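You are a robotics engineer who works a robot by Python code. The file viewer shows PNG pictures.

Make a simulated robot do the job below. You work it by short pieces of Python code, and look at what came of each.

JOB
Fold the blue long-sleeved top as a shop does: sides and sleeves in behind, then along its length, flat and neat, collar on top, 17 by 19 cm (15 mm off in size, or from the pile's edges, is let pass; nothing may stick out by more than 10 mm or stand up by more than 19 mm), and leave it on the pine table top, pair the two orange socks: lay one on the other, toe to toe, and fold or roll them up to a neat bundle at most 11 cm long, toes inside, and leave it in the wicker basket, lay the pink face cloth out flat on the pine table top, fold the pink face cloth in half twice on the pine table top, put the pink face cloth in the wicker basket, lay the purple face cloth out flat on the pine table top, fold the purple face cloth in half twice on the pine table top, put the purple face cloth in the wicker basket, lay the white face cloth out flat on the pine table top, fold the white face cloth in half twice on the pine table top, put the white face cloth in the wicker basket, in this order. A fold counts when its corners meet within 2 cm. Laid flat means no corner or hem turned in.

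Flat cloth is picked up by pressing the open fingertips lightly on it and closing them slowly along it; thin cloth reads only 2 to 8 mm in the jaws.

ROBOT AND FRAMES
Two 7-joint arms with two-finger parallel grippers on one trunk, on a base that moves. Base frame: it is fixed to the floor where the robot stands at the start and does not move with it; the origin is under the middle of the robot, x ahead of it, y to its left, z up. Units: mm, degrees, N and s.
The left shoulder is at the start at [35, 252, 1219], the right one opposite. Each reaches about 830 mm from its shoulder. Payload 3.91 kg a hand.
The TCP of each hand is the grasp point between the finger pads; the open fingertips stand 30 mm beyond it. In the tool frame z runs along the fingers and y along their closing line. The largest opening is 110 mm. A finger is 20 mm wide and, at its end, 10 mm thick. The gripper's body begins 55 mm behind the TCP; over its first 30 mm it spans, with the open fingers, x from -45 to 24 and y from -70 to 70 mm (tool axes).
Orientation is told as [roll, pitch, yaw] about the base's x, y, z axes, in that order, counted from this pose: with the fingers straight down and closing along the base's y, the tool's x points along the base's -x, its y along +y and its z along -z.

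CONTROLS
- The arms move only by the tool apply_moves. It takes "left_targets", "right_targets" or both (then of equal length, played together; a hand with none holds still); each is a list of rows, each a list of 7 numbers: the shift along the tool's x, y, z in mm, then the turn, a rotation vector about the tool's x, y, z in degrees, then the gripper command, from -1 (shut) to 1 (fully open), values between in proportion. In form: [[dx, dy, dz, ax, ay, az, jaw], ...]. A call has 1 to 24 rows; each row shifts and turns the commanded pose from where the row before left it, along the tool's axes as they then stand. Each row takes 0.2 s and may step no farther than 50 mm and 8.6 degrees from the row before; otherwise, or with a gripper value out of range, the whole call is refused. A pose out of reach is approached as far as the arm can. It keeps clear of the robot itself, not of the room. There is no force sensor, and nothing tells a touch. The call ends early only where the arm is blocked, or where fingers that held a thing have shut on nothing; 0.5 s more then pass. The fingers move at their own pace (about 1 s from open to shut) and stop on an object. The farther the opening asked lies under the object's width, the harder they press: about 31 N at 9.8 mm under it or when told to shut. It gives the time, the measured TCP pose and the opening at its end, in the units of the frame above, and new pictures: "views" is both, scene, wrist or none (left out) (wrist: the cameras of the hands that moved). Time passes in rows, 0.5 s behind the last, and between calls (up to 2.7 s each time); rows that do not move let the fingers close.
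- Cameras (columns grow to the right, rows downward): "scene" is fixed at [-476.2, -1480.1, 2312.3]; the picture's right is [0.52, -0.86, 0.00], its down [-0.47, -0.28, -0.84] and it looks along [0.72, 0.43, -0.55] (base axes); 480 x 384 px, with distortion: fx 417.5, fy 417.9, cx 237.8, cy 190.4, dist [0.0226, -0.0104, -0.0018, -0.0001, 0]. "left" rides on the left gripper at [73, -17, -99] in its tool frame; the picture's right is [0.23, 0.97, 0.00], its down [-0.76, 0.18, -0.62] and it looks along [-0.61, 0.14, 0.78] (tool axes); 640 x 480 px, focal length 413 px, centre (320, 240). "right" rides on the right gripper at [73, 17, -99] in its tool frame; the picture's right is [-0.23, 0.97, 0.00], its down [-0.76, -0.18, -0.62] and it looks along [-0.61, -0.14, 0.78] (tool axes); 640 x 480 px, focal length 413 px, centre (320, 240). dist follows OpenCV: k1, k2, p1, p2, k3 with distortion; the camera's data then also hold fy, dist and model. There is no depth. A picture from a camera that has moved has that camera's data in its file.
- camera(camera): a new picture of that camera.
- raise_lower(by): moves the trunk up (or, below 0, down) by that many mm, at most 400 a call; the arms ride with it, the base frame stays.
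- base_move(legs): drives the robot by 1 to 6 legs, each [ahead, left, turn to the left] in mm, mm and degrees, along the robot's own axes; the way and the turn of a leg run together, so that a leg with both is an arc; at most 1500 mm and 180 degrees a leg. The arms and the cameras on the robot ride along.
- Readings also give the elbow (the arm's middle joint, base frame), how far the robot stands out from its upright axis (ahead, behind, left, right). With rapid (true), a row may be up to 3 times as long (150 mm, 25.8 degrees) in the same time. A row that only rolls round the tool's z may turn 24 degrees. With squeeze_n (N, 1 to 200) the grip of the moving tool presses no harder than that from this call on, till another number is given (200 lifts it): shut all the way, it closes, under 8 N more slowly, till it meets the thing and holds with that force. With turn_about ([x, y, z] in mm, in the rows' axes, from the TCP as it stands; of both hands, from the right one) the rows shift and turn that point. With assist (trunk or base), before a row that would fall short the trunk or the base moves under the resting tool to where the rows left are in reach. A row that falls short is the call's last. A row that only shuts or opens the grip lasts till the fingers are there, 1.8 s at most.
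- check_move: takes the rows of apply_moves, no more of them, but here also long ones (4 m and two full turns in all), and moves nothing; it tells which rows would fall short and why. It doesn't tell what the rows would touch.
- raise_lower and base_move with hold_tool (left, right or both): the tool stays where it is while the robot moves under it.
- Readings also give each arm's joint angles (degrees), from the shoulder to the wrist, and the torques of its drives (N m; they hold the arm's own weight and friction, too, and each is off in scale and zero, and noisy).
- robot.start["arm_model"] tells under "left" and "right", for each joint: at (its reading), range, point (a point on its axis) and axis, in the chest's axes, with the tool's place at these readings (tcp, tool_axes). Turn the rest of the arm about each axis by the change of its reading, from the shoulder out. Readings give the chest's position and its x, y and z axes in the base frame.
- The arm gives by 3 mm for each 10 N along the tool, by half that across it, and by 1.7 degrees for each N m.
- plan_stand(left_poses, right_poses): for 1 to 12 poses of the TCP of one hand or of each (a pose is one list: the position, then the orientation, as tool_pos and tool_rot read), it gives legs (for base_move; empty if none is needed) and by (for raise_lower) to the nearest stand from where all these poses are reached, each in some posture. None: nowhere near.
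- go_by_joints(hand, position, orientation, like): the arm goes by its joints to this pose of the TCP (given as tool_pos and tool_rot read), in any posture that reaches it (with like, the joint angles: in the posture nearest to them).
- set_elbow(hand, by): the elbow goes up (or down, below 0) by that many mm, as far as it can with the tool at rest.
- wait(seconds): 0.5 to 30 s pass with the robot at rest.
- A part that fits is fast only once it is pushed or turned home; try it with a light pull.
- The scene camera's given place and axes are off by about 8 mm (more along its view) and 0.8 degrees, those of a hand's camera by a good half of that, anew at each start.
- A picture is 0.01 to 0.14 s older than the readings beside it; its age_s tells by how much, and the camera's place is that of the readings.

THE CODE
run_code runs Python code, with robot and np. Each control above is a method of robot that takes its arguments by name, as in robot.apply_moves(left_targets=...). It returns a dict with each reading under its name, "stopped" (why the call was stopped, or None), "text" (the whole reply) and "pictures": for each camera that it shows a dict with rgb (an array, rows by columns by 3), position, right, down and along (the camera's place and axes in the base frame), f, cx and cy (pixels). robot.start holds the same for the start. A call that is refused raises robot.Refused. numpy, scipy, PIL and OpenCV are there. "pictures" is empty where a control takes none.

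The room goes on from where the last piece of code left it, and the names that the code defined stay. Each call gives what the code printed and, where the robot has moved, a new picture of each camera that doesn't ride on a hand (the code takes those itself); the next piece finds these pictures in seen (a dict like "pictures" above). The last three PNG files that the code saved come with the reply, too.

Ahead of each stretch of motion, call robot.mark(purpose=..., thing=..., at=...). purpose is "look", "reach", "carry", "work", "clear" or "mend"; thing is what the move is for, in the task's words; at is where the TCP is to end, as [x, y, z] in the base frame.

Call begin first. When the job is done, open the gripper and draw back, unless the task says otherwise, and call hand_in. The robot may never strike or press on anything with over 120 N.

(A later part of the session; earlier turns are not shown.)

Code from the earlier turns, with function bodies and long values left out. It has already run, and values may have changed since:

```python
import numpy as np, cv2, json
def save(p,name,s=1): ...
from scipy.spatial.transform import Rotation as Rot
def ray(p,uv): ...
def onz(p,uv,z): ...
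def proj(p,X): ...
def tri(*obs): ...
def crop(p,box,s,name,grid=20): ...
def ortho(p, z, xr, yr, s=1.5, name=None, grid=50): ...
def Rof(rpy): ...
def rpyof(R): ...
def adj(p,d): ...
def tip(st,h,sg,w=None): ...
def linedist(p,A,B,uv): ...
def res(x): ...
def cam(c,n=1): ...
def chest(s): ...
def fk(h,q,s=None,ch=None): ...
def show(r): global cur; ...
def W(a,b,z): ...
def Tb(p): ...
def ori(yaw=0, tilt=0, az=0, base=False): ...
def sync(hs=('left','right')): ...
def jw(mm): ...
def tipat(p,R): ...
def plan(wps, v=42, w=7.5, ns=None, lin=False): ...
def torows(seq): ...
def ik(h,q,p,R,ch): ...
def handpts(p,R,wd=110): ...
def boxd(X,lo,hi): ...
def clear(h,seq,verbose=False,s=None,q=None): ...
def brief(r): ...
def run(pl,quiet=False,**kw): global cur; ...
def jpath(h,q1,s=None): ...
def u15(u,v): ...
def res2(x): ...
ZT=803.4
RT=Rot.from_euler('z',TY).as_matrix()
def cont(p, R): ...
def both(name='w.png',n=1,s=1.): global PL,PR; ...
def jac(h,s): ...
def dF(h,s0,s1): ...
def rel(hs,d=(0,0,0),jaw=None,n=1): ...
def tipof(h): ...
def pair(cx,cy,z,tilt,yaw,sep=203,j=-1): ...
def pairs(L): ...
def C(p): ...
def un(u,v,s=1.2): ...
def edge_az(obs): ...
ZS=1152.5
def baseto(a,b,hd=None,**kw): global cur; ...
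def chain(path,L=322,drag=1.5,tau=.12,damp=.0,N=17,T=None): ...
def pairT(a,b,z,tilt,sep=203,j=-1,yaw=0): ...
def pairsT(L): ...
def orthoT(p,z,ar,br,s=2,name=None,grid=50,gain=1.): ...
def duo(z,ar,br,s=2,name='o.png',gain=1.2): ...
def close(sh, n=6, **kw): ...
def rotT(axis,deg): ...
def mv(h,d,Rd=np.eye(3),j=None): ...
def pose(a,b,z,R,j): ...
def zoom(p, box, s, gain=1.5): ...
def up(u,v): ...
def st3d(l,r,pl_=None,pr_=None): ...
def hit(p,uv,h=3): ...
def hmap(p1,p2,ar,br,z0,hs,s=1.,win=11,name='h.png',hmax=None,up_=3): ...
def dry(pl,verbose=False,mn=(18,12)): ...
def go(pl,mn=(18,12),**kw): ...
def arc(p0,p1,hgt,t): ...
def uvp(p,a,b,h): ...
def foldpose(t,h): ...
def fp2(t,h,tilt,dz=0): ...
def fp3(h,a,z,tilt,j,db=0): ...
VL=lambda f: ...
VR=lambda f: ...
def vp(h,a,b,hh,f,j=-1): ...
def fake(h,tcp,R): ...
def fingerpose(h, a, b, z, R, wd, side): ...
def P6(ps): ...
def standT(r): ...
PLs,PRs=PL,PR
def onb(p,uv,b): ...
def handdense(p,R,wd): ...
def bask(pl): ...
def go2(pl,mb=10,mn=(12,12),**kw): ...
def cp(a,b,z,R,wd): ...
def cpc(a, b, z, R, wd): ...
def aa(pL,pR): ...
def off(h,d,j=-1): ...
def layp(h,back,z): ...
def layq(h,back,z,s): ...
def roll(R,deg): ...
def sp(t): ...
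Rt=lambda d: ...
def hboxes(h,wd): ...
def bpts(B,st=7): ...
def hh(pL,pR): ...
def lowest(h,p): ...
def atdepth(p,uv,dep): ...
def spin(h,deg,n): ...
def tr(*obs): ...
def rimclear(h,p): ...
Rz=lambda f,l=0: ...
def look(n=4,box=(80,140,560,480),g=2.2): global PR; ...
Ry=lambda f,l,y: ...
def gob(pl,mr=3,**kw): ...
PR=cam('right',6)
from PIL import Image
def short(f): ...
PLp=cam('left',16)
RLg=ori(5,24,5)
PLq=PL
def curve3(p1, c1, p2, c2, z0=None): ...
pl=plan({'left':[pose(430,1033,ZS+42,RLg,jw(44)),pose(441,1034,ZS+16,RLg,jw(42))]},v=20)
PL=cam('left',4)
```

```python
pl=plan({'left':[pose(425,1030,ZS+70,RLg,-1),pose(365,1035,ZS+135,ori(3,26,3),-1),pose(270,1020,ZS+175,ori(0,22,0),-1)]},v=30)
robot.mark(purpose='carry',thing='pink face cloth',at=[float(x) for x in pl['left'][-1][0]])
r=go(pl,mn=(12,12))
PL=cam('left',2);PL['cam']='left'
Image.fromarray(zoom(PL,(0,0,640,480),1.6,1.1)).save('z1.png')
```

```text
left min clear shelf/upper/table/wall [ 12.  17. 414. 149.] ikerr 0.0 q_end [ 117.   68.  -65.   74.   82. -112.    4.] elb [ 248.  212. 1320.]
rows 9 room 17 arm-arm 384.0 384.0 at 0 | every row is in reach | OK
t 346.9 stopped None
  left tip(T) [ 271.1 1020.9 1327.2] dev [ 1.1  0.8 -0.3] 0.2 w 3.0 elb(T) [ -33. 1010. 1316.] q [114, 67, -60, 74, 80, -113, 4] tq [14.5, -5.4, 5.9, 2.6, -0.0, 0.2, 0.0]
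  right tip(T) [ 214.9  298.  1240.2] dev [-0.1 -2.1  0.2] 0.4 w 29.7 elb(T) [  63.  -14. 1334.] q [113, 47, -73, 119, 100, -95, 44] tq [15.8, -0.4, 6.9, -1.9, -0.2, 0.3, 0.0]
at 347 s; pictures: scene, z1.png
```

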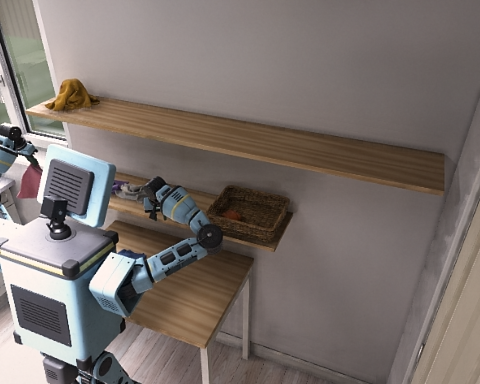

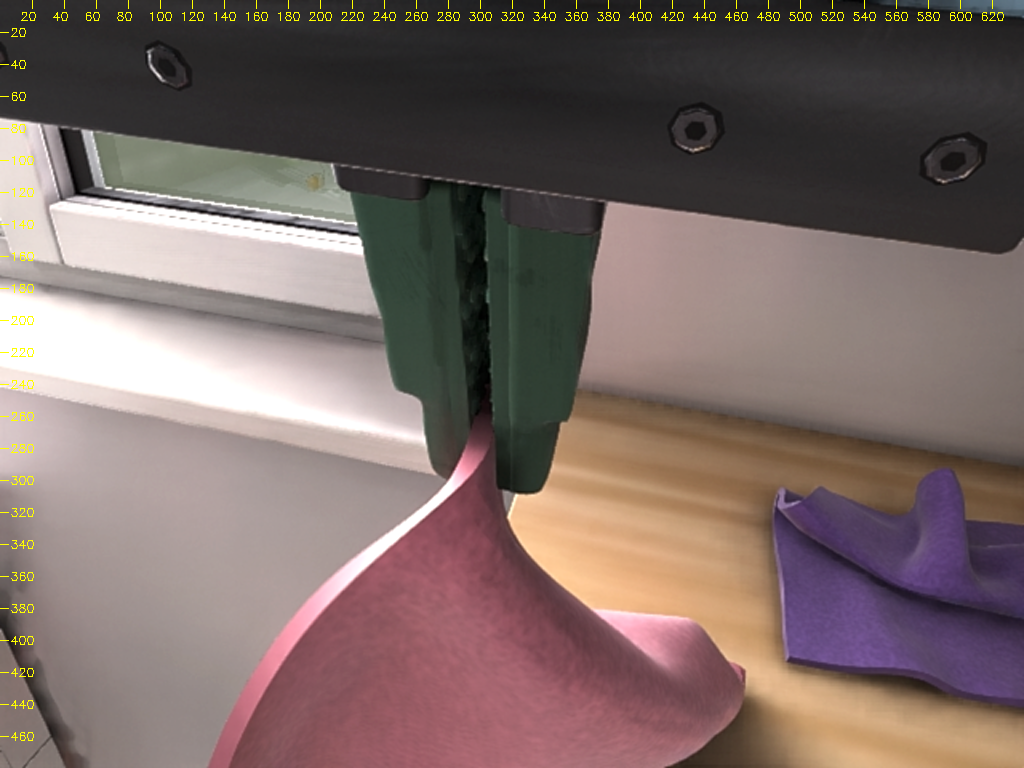

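```python
pl=plan({'left':[pose(190,985,1320,ori(-8,27,-8),-1),pose(150,820,1270,ori(-28,38,-28),-1),pose(180,600,1225,ori(-45,45,-45),-1)],
         'right':[pose(200,265,1225,ori(40,25,40),jw(30)),pose(185,195,1195,ori(56,36,56),jw(30)),pose(170,130,1170,ori(72,45,72),jw(30))]},v=40)
dry(pl,mn=(12,12))
# later laying poses, reach only
for p in [pose(290,440,1120,ori(-45,45,-45),-1),pose(180,330,980,ori(-45,35,-45),-1),pose(80,230,ZT+25,ori(-45,22,-45),-1)]:
    clear('left',plan({'left':[p]})['left'])
```

```text
left min clear shelf/upper/table/wall [146.  60. 416. 323.] ikerr 0.1 q_end [ 99.  62. -61. 141.  87. -72.  38.] elb [ 294.  200. 1275.]
right min clear shelf/upper/table/wall [115. 129. 382. 342.] ikerr 0.0 q_end [ 90.  93. -70. 119. 129. -69. -49.] elb [ 292. -931. 1267.]
rows 13 room 108 arm-arm 384.0 384.0 at 0 | every row is in reach | OK
left min clear shelf/upper/table/wall [ 14.  60. 313. 284.] ikerr 0.1 q_end [ 80.  27. -68. 116.  54. -74.  39.] elb [ 434.   64. 1178.]
left min clear shelf/upper/table/wall [ 76.  60. 217. 323.] ikerr 0.2 q_end [ 73.   7. -86. 112.  38. -80.  58.] elb [ 457.  -49. 1122.]
left min clear shelf/upper/table/wall [ 95.  60.  95. 323.] ikerr 0.1 q_end [  60.  -16. -100.   83.   35.  -76.   61.] elb [ 416. -188. 1065.]
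at 349 s; pictures: scene
```

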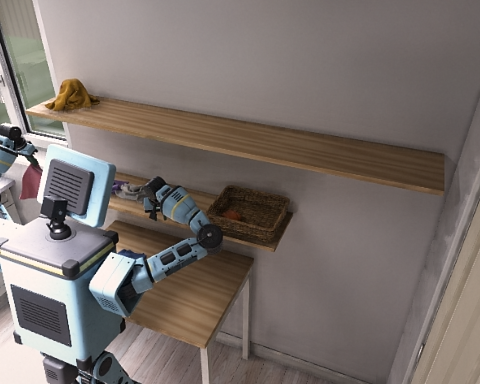

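```python
robot.mark(purpose='carry',thing='pink face cloth',at=[float(x) for x in pl['left'][-1][0]])
r=go(pl,mn=(12,12))
both('x.png',2)
S=cam('scene',4);crop(S,(20,130,260,330),5,'s.png')
```

```text
left min clear shelf/upper/table/wall [146.  60. 416. 323.] ikerr 0.1 q_end [ 99.  62. -61. 141.  87. -72.  38.] elb [ 294.  200. 1275.]
right min clear shelf/upper/table/wall [115. 129. 382. 342.] ikerr 0.0 q_end [ 90.  93. -70. 119. 129. -69. -49.] elb [ 292. -931. 1267.]
rows 13 room 108 arm-arm 384.0 384.0 at 0 | every row is in reach | OK
t 352.0 stopped None
  left tip(T) [ 181.2  599.9 1225. ] dev [ 1.2 -0.1 -0. ] 0.3 w 3.0 elb(T) [  -2.  996. 1290.] q [104, 63, -68, 140, 87, -68, 38] tq [12.1, -1.2, 6.7, -1.4, -0.4, 0.7, -0.0]
  right tip(T) [ 170.9  127.6 1170. ] dev [ 1.1 -2.5 -0. ] 0.5 w 29.7 elb(T) [-160. -126. 1267.] q [88, 93, -68, 118, 129, -70, -49] tq [8.0, 4.2, 8.2, -0.2, 0.4, 0.5, -0.0]
at 353 s; pictures: scene, x.png, s.png
```

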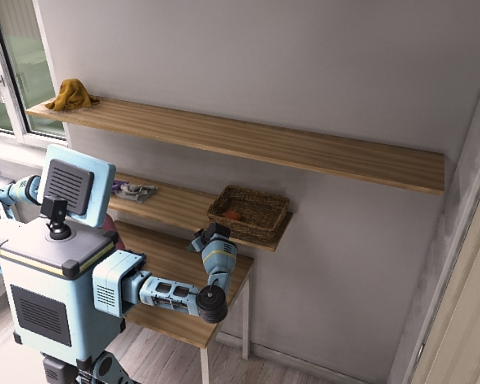

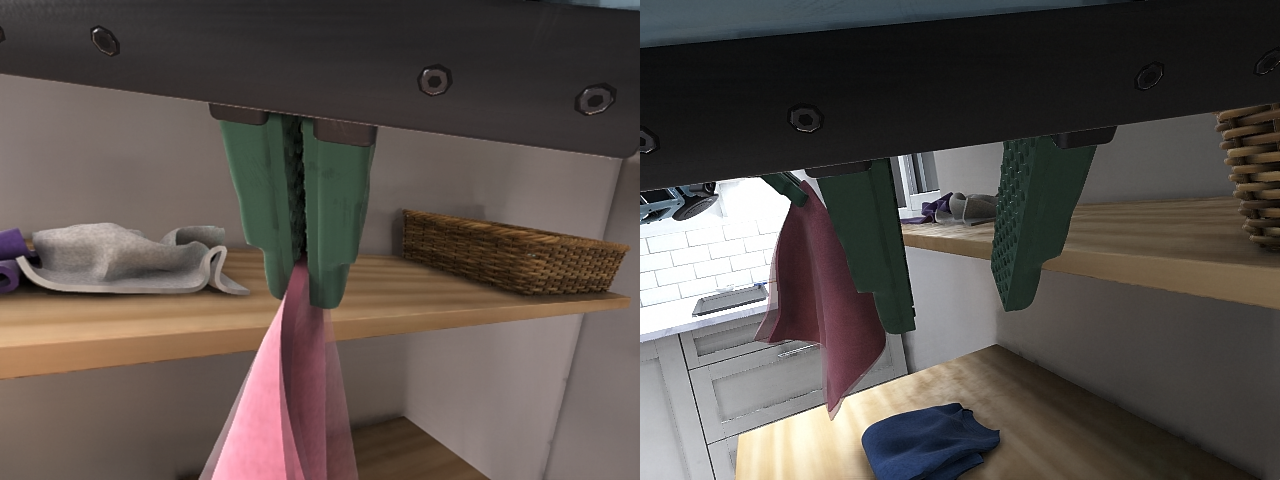

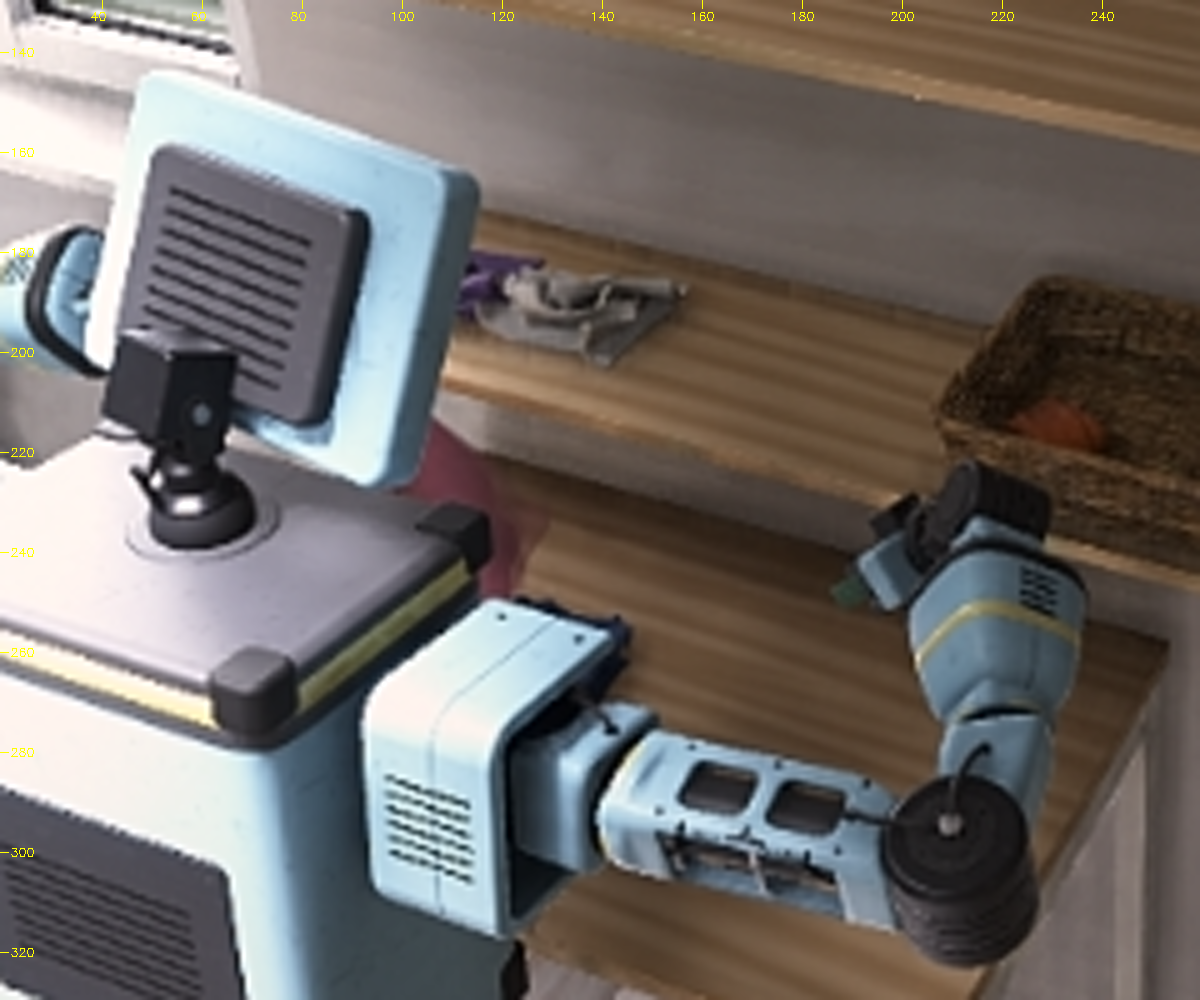

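```python
both('x.png',1)
Image.fromarray(zoom(PR,(80,150,320,440),3.4,1.6)).save('z1.png')
tp=Tb(tipof('left'))
def onplane(p,uv,p0,n):
    q=C(p);v=ray(q,[up(*u) for u in np.reshape(uv,(-1,2))])@RT;o=Tb(q['position']);n=np.array(n,float)
    return (o+v*(((np.array(p0)-o)@n)/(v@n))[:,None]).round()
print(onplane(PR,[(165,195),(192,415),(118,340),(245,345)],tp,(.2,1,0)))
```

```text
[[ 183.  599. 1230.]
 [ 159.  604.  912.]
 [  87.  619. 1046.]
 [ 249.  586.  996.]]
at 356 s; pictures: x.png, z1.png
```

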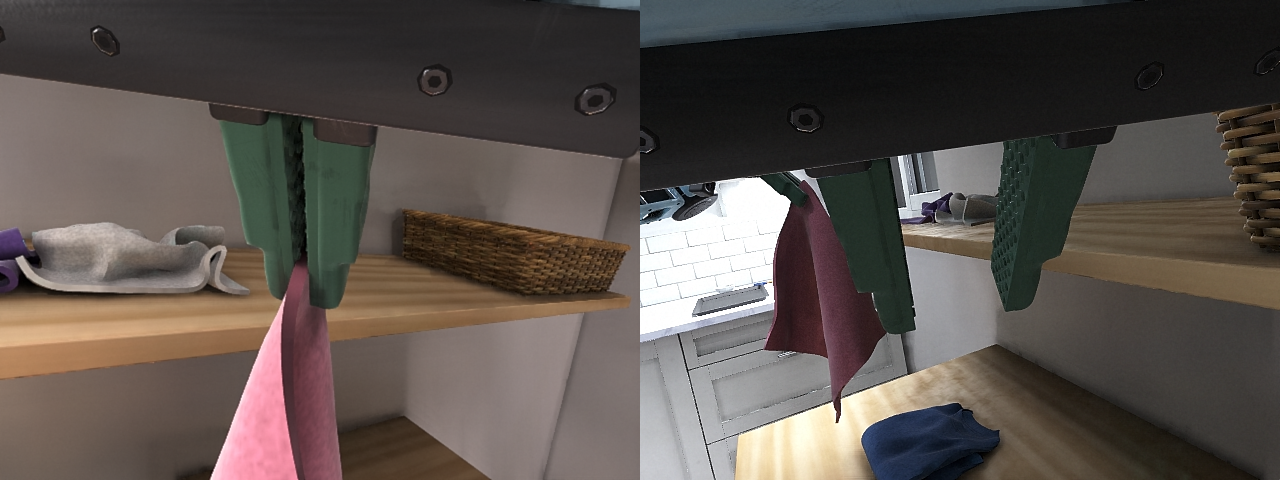

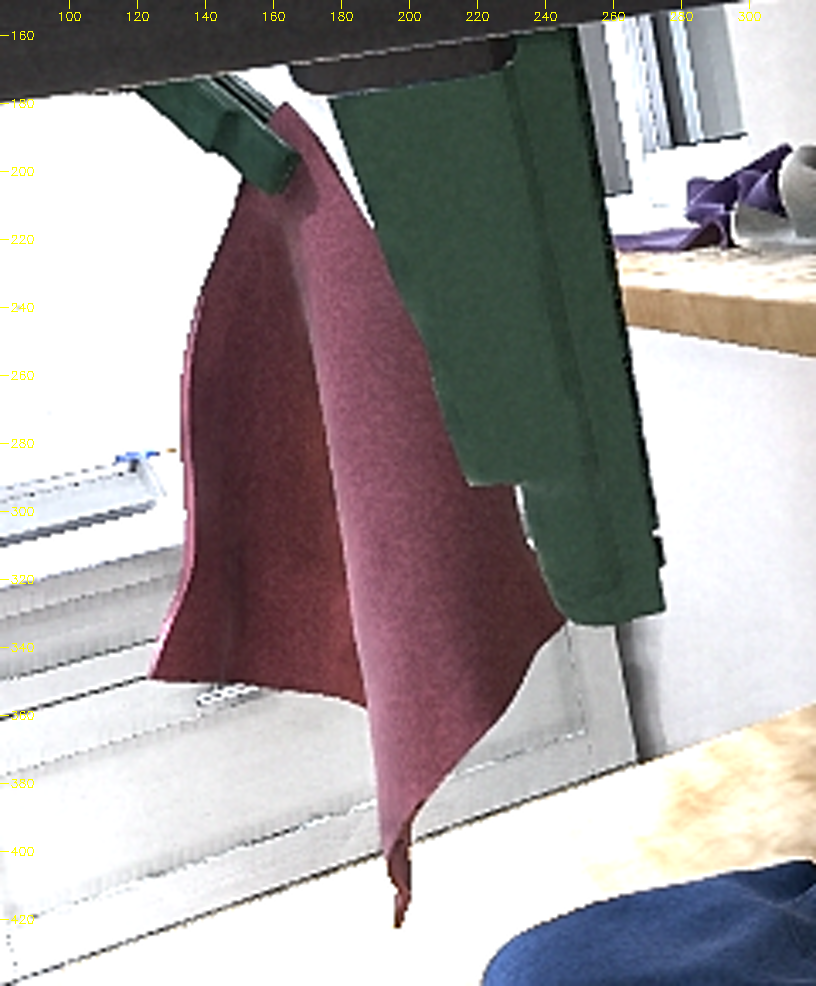

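```python
pl=plan({'left':[pose(160,480,1200,ori(-90,48,-90),-1)],
         'right':[pose(160,215,1035,ori(90,60,90),jw(60))]},v=30)
robot.mark(purpose='reach',thing='pink face cloth',at=[float(x) for x in pl['right'][-1][0]])
r=go(pl,mn=(12,12))
```

```text
left min clear shelf/upper/table/wall [121. 193. 390. 373.] ikerr 0.0 q_end [ 94.  45. -69. 124. 107. -60. -11.] elb [ 377.  146. 1254.]
right min clear shelf/upper/table/wall [ 85. 233. 208. 373.] ikerr 0.0 q_end [ 72.  81. -83. 114. 142. -53. -86.] elb [ 350. -913. 1228.]
rows 7 room 85 arm-arm 384.0 302.0 at 7 | every row is in reach | OK
t 358.5 stopped None
  left tip(T) [ 160.9  481.4 1199.8] dev [ 0.9  1.5 -0.3] 0.3 w 3.0 elb(T) [  81.  928. 1252.] q [94, 45, -68, 124, 107, -60, -11] tq [17.0, 0.0, 7.8, 0.4, 0.0, 0.8, 0.1]
  right tip(T) [ 159.3  213.2 1035.1] dev [-0.5 -1.8 -0. ] 0.3 w 59.7 elb(T) [-101. -116. 1231.] q [76, 82, -86, 114, 143, -54, -87] tq [11.2, 5.7, 8.6, 1.8, 0.6, 0.1, 0.0]
at 359 s; pictures: scene
```

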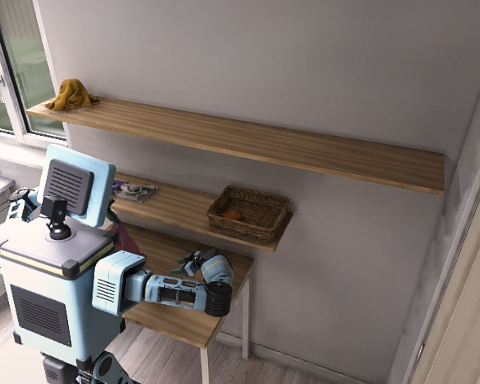

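```python
both('x.png',1);PRa=PR;PLa=PL
Image.fromarray(zoom(PR,(140,110,500,480),2.8,1.6)).save('z1.png')
S=cam('scene',4);crop(S,(90,200,230,300),9,'s.png')
```

```text
at 363 s; pictures: x.png, z1.png, s.png
```

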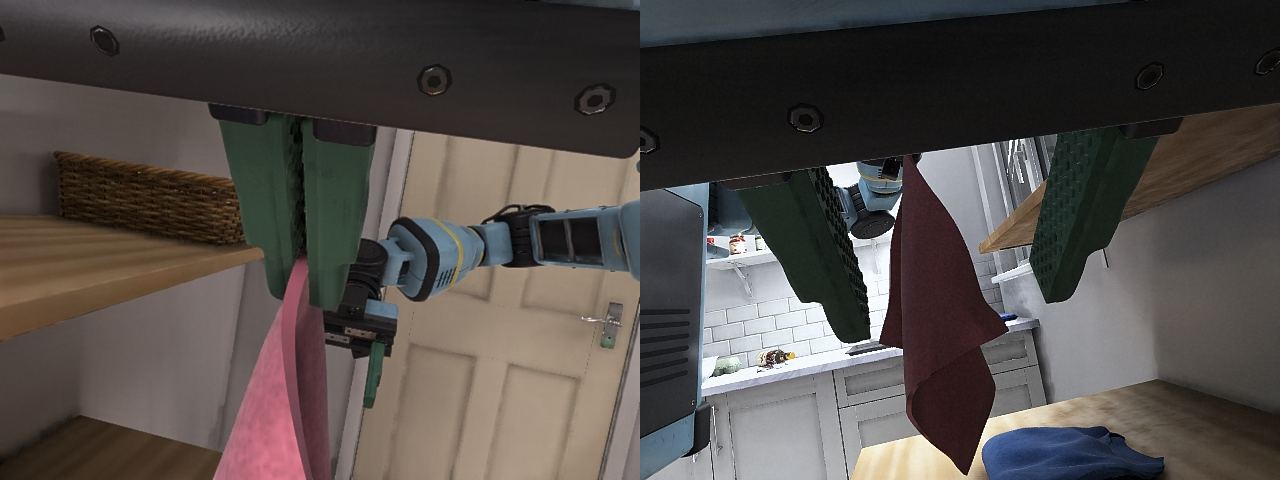

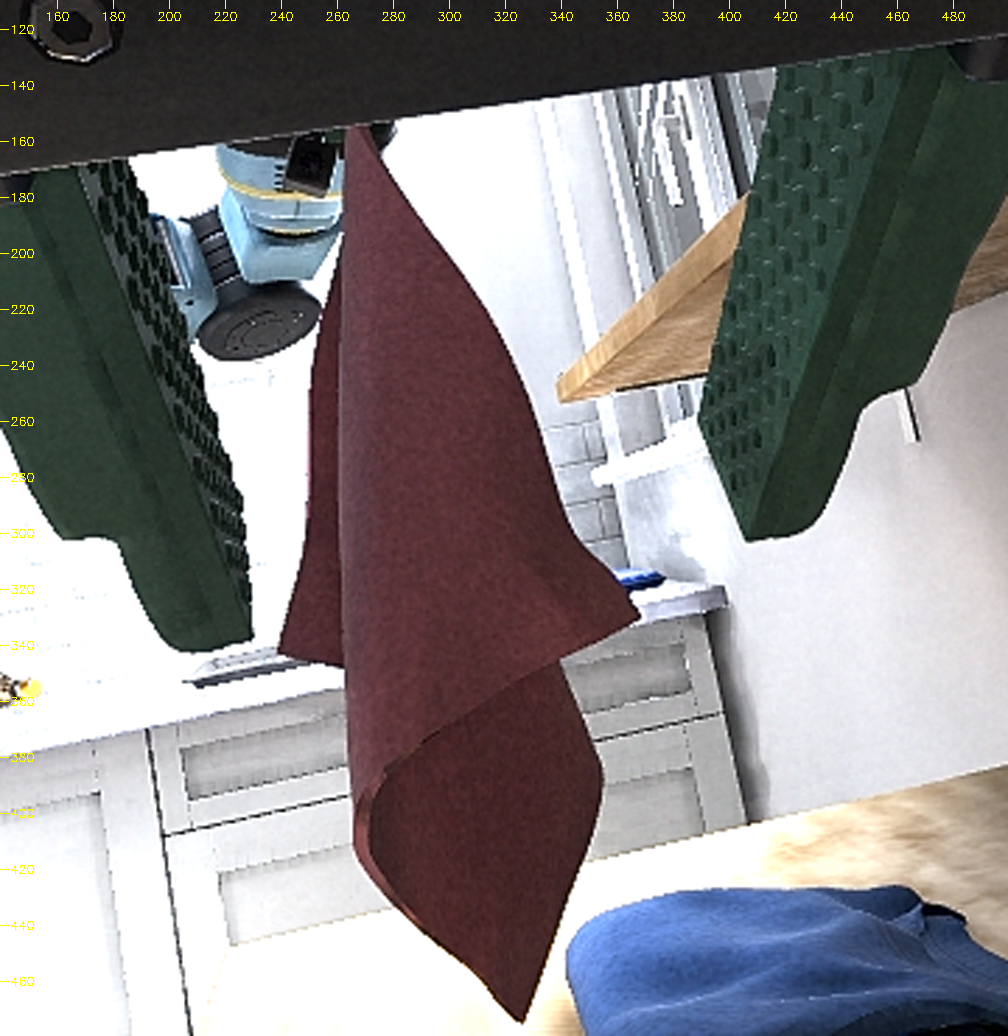

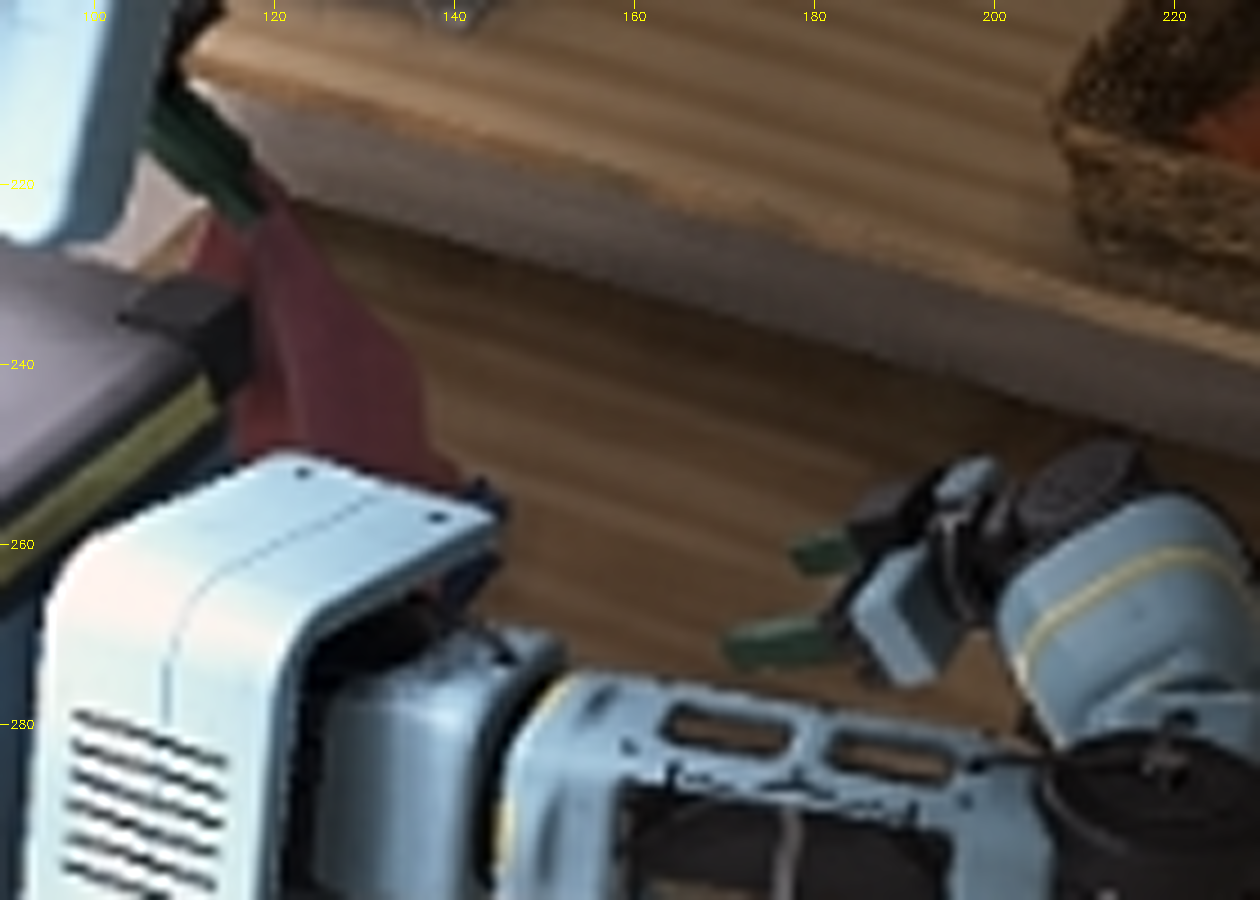

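```python
S['cam']='scene';Sa=S
def su(x,y): return (639-x,479-y)   # so that up() gives raw scene px
print('left tip in scene',proj(C(S),[tipof('left')]).round(1),'right tip',proj(C(S),[tipof('right')]).round(1))
_=curve3(PRa,[(285,182),(305,207),(322,238),(335,275),(345,303),(368,329)],S,[su(*u) for u in [(118,218),(124,226),(130,233),(134.5,239),(136,244),(137.5,249),(141,252.5),(144,255)]],z0=0)
_=curve3(PRa,[(262,200),(261,260),(262,310)],S,[su(*u) for u in [(118,224),(120,235),(123,248),(126,260)]],z0=0)
o=Tb(C(PRa)['position']);v=(ray(C(PRa),[up(368,329)])@RT)[0]
c1=Tb(tipof('left'))+[0,0,22]
for b in range(380,500,20):
    X=o+v*(b-o[1])/v[1];print(X.round(),np.linalg.norm(X-c1).round(),proj(C(S),[W(*X)]).round(1))
```

```text
left tip in scene [[118.4 223. ]] right tip [[174.3 266.7]]
(285, 182) -> [509. 246.] [ 174.  437. 1145.] 0.0
(305, 207) -> [507. 243.] [ 188.  442. 1119.] 0.0
(322, 238) -> [504. 239.] [ 198.  438. 1087.] 0.0
(335, 275) -> [503. 234.] [ 203.  439. 1052.] 0.1
(345, 303) -> [501. 230.] [ 207.  438. 1026.] 0.0
(368, 329) -> [499. 228.] [224. 442. 999.] 0.0
(262, 200) -> [519. 244.] [ 151.  475. 1141.] 0.1
(261, 260) -> [516. 231.] [ 139.  463. 1080.] 0.1
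(262, 310) -> [514. 222.] [ 133.  454. 1034.] 0.2
[ 211.  380. 1005.] 245.0 [[149.3 255.2]]
[ 215.  400. 1003.] 240.0 [[146.1 253.9]]
[ 219.  420. 1001.] 237.0 [[143.  252.6]]
[223. 440. 999.] 235.0 [[140.  251.3]]
[228. 460. 997.] 236.0 [[137. 250.]]
[232. 480. 995.] 238.0 [[134.  248.8]]
at 363 s; pictures: none, as the robot has not moved
```

```python
RRa=ori(110,60,110)
pl=plan({'left':[pose(150,480,1200,ori(-135,48,-135),-1)],
         'right':[pose(195,325,1035,RRa,jw(60))]},v=22,w=6)
robot.mark(purpose='reach',thing='pink face cloth',at=[float(x) for x in pl['right'][-1][0]])
r=go(pl,mn=(12,12))
```

```text
left min clear shelf/upper/table/wall [ 68. 153. 367. 285.] ikerr 0.0 q_end [ 90.  29. -65.  98. 130. -89. -59.] elb [ 437.   75. 1233.]
right min clear shelf/upper/table/wall [  3. 347. 208. 291.] ikerr 0.0 q_end [ 80.  56. -87. 101. 139. -63. -85.] elb [ 468. -828. 1197.]
rows 8 room 3 arm-arm 302.0 211.0 at 8 | every row is in reach | NOT OK
Traceback (most recent call last):
  File "code213", line 6, in <module>
    r=go(pl,mn=(12,12))
  File "code55", line 25, in go
    if not dry(pl,mn=mn): raise RuntimeError('path not run')
                          ^^^^^^^^^^^^^^^^^^^^^^^^^^^^^^^^^^
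RuntimeError: path not run
at 363 s; pictures: scene
```

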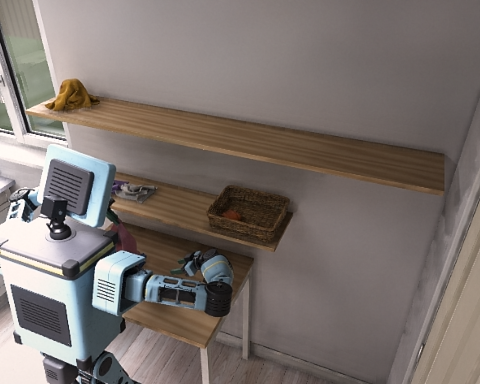

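```python
both('x.png',1);PRb=PR;PLb=PL
Image.fromarray(zoom(PR,(140,110,500,480),2.8,1.8)).save('z1.png')
S=cam('scene',4);S['cam']='scene';crop(S,(90,200,230,300),9,'s.png')
```

```text
at 365 s; pictures: x.png, z1.png, s.png
```

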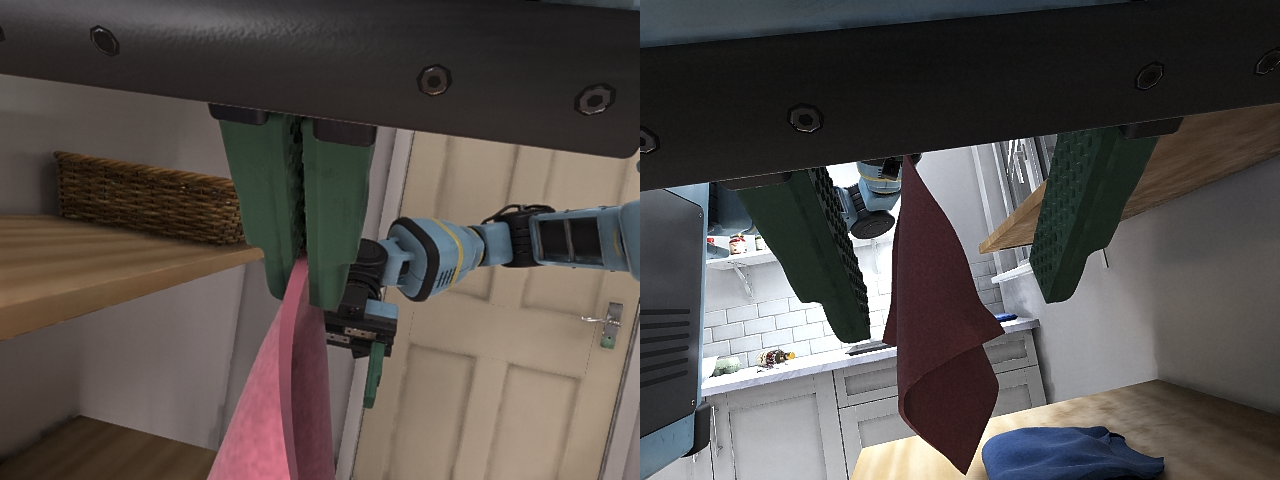

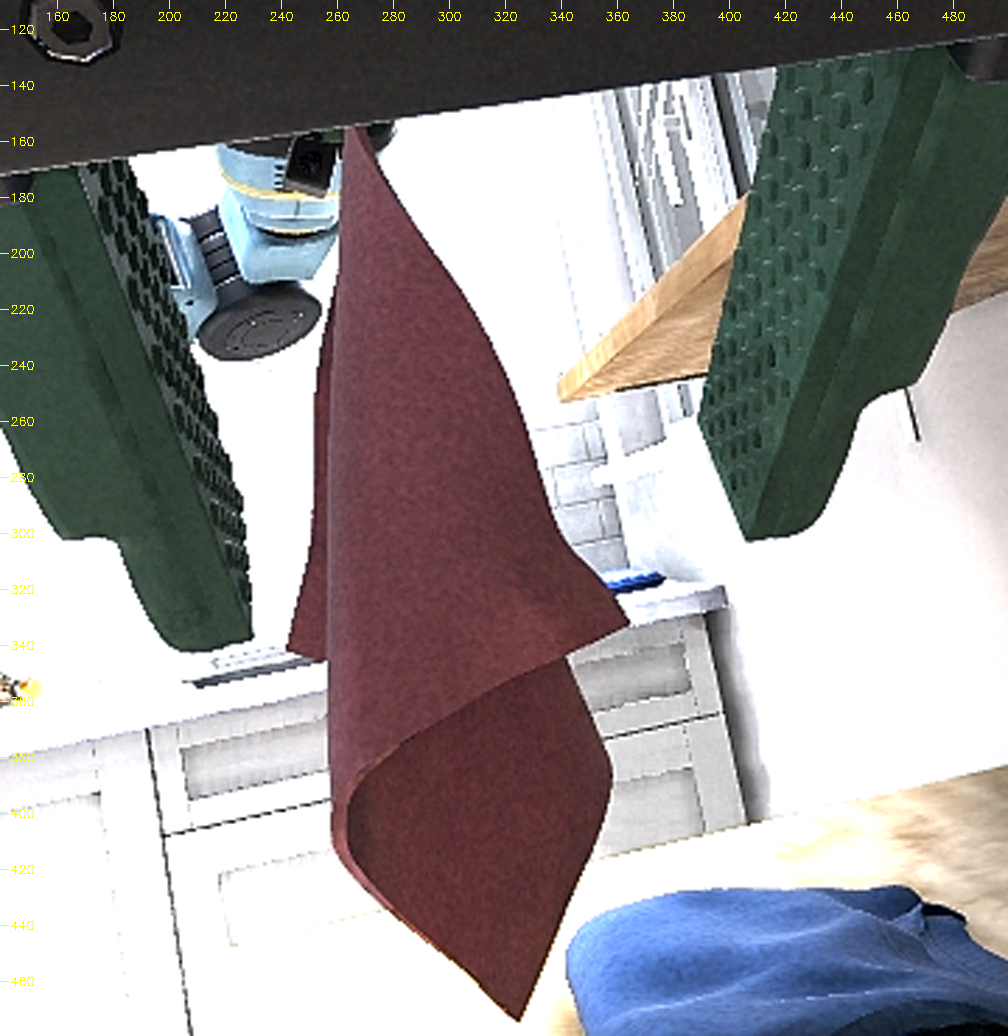

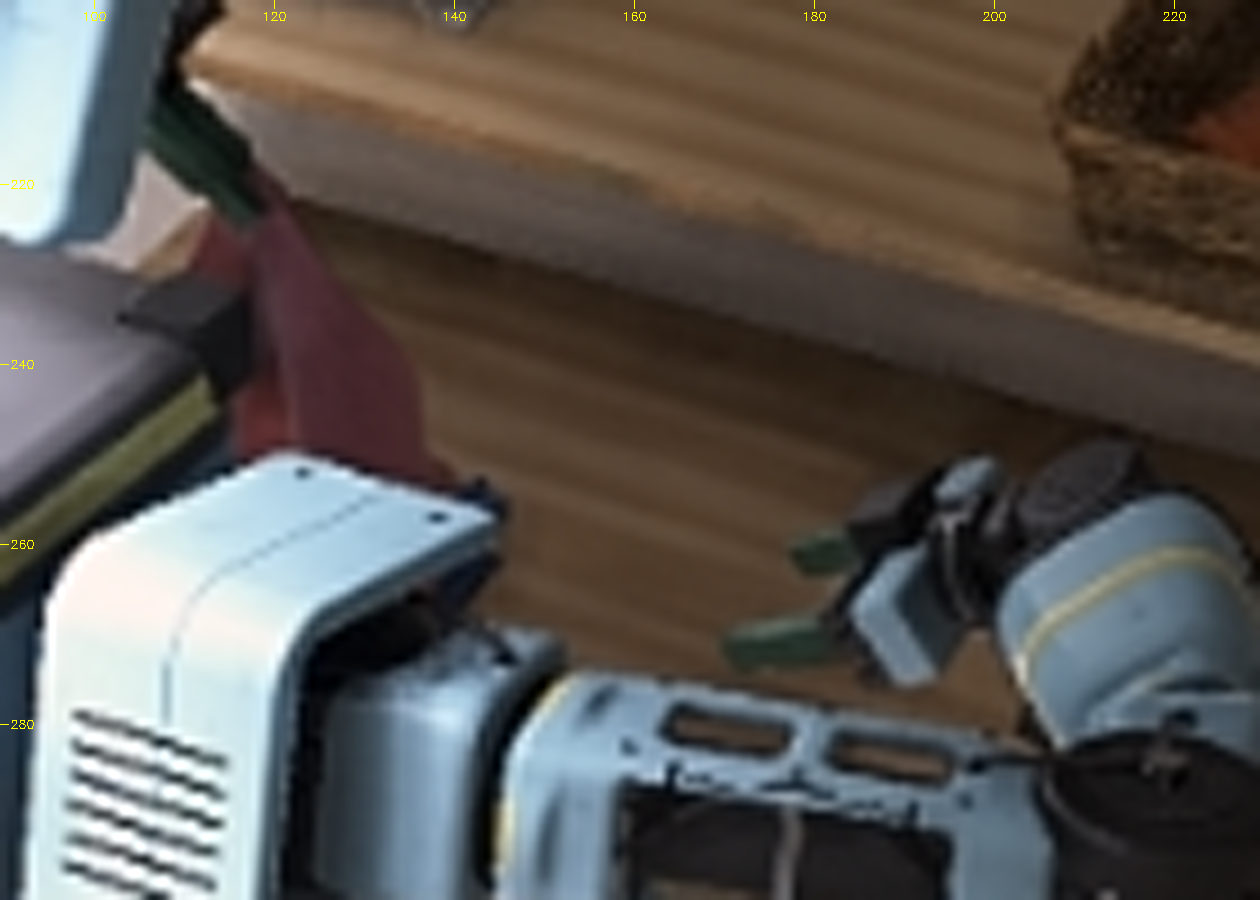

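```python
RRa=ori(108,60,108)
pl=plan({'left':[pose(115,480,1200,ori(-135,48,-135),-1)],
         'right':[pose(158,325,1035,RRa,jw(60))]},v=22,w=6)
robot.mark(purpose='reach',thing='pink face cloth',at=[float(x) for x in pl['right'][-1][0]])
r=go(pl,mn=(12,12))
```

```text
left min clear shelf/upper/table/wall [ 89. 162. 365. 320.] ikerr 0.0 q_end [ 90.  31. -64. 107. 130. -86. -54.] elb [ 429.   86. 1230.]
right min clear shelf/upper/table/wall [ 46. 358. 208. 334.] ikerr 0.3 q_end [ 79.  61. -87. 111. 137. -57. -82.] elb [ 445. -852. 1201.]
rows 8 room 46 arm-arm 302.0 212.0 at 8 | every row is in reach | OK
t 367.5 stopped None
  left tip(T) [ 116.4  480.7 1199.9] dev [1.3 0.7 0. ] 0.3 w 3.0 elb(T) [ 124.  860. 1229.] q [90, 31, -64, 107, 130, -86, -54] tq [19.0, -0.3, 7.4, 1.4, 0.6, 0.5, 0.1]
  right tip(T) [ 157.4  323.3 1035.2] dev [-0.6 -1.7  0.2] 0.3 w 59.7 elb(T) [  -1.  -71. 1198.] q [78, 62, -85, 111, 136, -58, -81] tq [14.1, 4.2, 7.6, 2.7, 0.7, 0.2, -0.0]
at 368 s; pictures: scene
```

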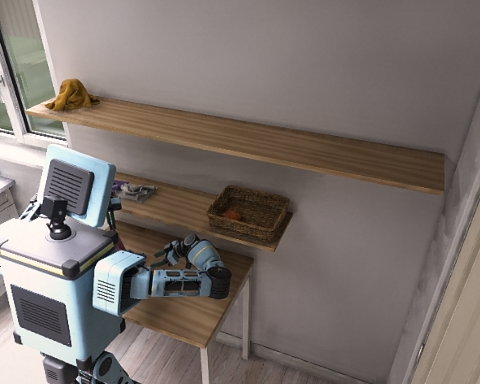

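```python
both('x.png',1);PRb=PR;PLb=PL
Image.fromarray(zoom(PR,(140,110,500,480),2.8,1.8)).save('z1.png')
S=cam('scene',4);S['cam']='scene';crop(S,(90,200,230,300),9,'s.png')
```

```text
at 372 s; pictures: x.png, z1.png, s.png
```

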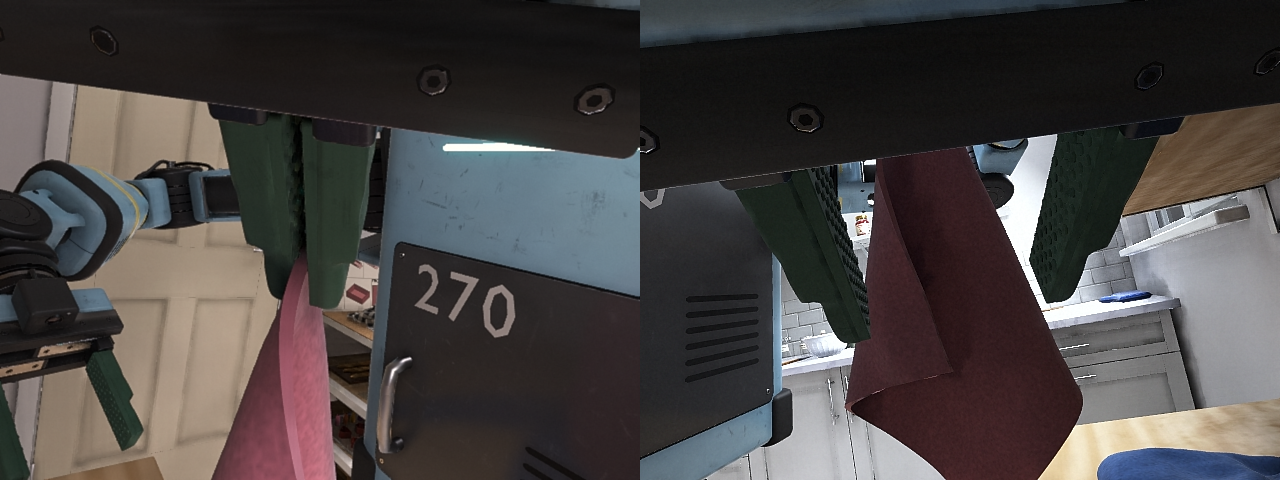

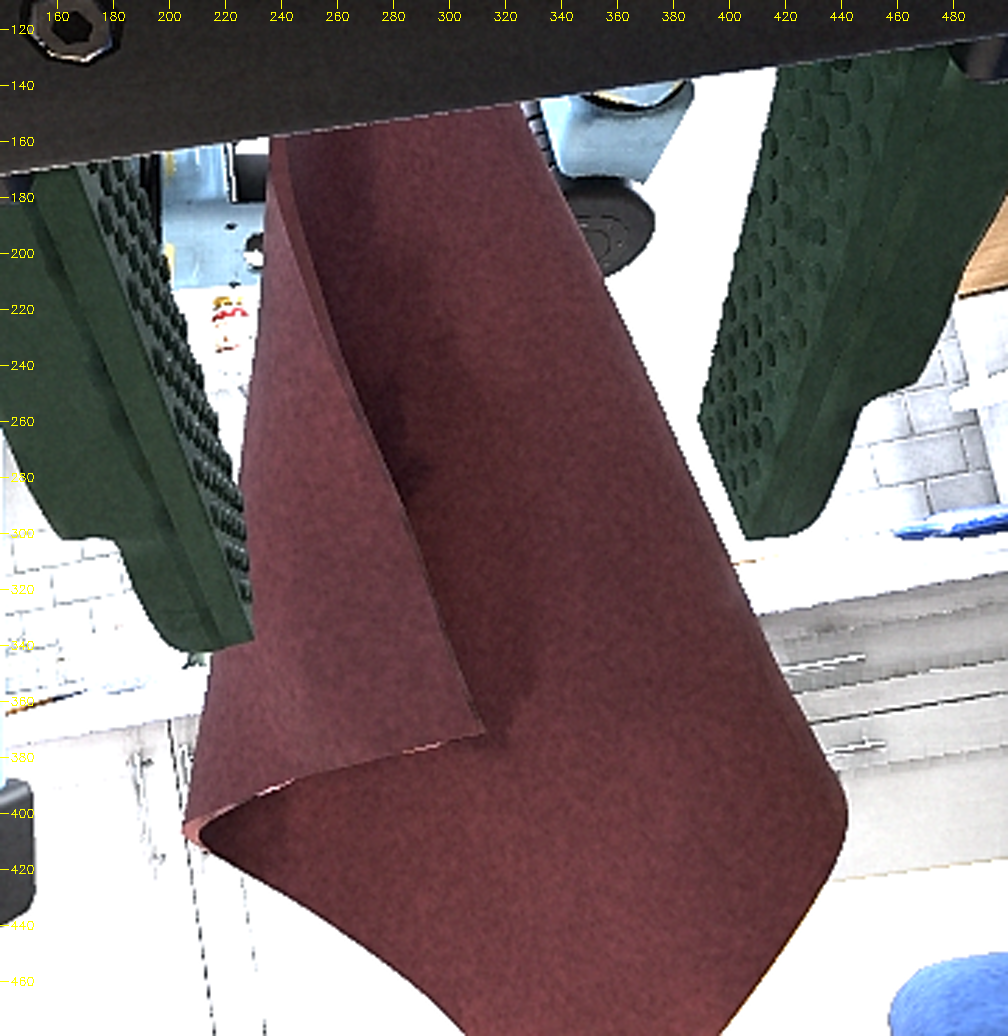

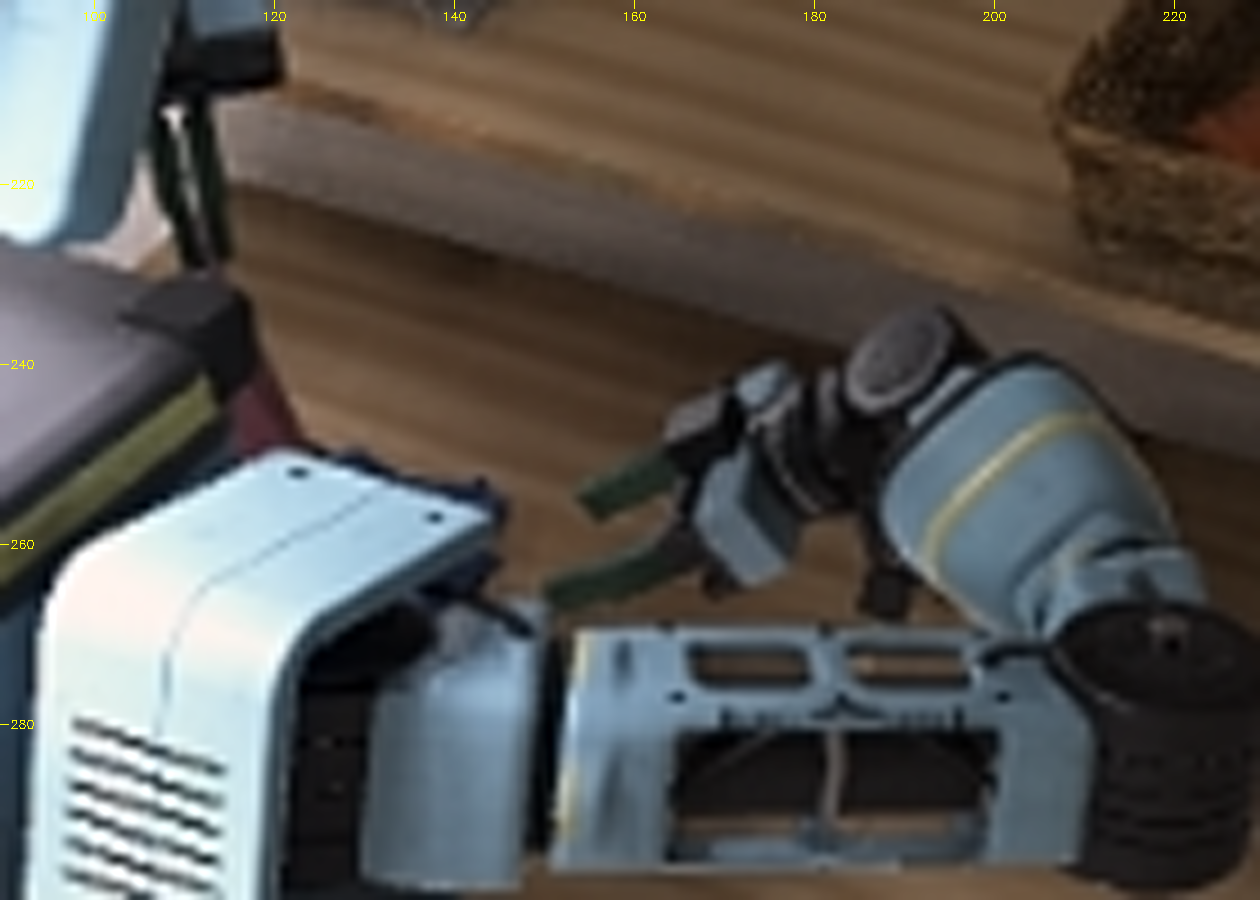

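```python
def rayT(p,uv): q=C(p);return Tb(q['position']),(ray(q,[up(*uv)])@RT)[0]
def meet(r1,r2):
    (o1,v1),(o2,v2)=r1,r2;t=np.linalg.lstsq(np.c_[v1,-v2],o2-o1,rcond=None)[0];a=o1+t[0]*v1;b=o2+t[1]*v2;return ((a+b)/2).round(1),np.linalg.norm(a-b).round(1)
Rq=Rot.from_euler('z',-45,degrees=True).as_matrix()
def moved(r): return Rq@(r[0]-[160.9,481.4,0])+[116.4,480.7,0],Rq@r[1]
for ua in [(368,329),(365,332)]: print(meet(moved(rayT(PRa,ua)),rayT(PRb,(312,372))))
for ua,ub in [((335,275),(287,290)),((335,275),(280,270)),((345,303),(297,330)),((345,303),(303,345)),((300,370),(240,390)),((300,370),(260,384)),((330,350),(270,382))]: print(meet(moved(rayT(PRa,ua)),rayT(PRb,ub)))
o,v=rayT(PRb,(312,372));print([(o+v*(b-o[1])/v[1]).round() for b in (390,405,420)])
```

```text
(array([130.4, 406.3, 997.2]), np.float64(3.4))
(array([129.5, 409.7, 995.8]), np.float64(1.8))
(array([ 119.7,  423.3, 1047.3]), np.float64(9.4))
(array([ 118.2,  421.9, 1053.6]), np.float64(3.4))
(array([ 122.5,  420. , 1021.8]), np.float64(7.1))
(array([ 124.2,  420.4, 1017.2]), np.float64(16.3))
(array([ 70.7, 441.9, 982.2]), np.float64(6.0))
(array([ 81. , 451.8, 981.1]), np.float64(8.1))
(array([ 97.5, 427.8, 989.3]), np.float64(1.0))
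[array([135., 390., 998.]), array([131., 405., 996.]), array([127., 420., 993.])]
at 372 s; pictures: none, as the robot has not moved
```

```python
RRb=ori(118,60,118)
pl=plan({'right':[pose(135,382,1020,ori(115,60,115),jw(54)),pose(112,424,1003,RRb,jw(48))]},v=22,w=6)
robot.mark(purpose='reach',thing='pink face cloth',at=[float(x) for x in pl['right'][-1][0]])
r=go(pl,mn=(12,12))
both('x.png',1)
Image.fromarray(zoom(PR,(140,110,500,480),2.4,1.8)).save('z1.png')
```

```text
right min clear shelf/upper/table/wall [ 46. 358. 176. 334.] ikerr 0.0 q_end [ 76.  47. -90. 113. 129. -52. -76.] elb [ 494. -787. 1168.]
rows 6 room 46 arm-arm 212.0 145.0 at 6 | every row is in reach | OK
t 373.7 stopped None
  left tip(T) [ 116.   480.5 1199.9] dev [0.8 0.6 0. ] 0.4 w 3.0 elb(T) [ 124.  860. 1230.] q [90, 31, -64, 107, 130, -86, -54] tq [18.7, -0.3, 7.8, 1.3, 0.7, 0.4, 0.0]
  right tip(T) [ 110.8  421.9 1003.4] dev [-1.2 -2.1  0.4] 0.1 w 47.7 elb(T) [  59.  -15. 1171.] q [77, 47, -91, 113, 130, -51, -77] tq [15.9, 3.1, 7.7, 2.9, 0.6, 0.3, 0.0]
at 374 s; pictures: scene, x.png, z1.png
```

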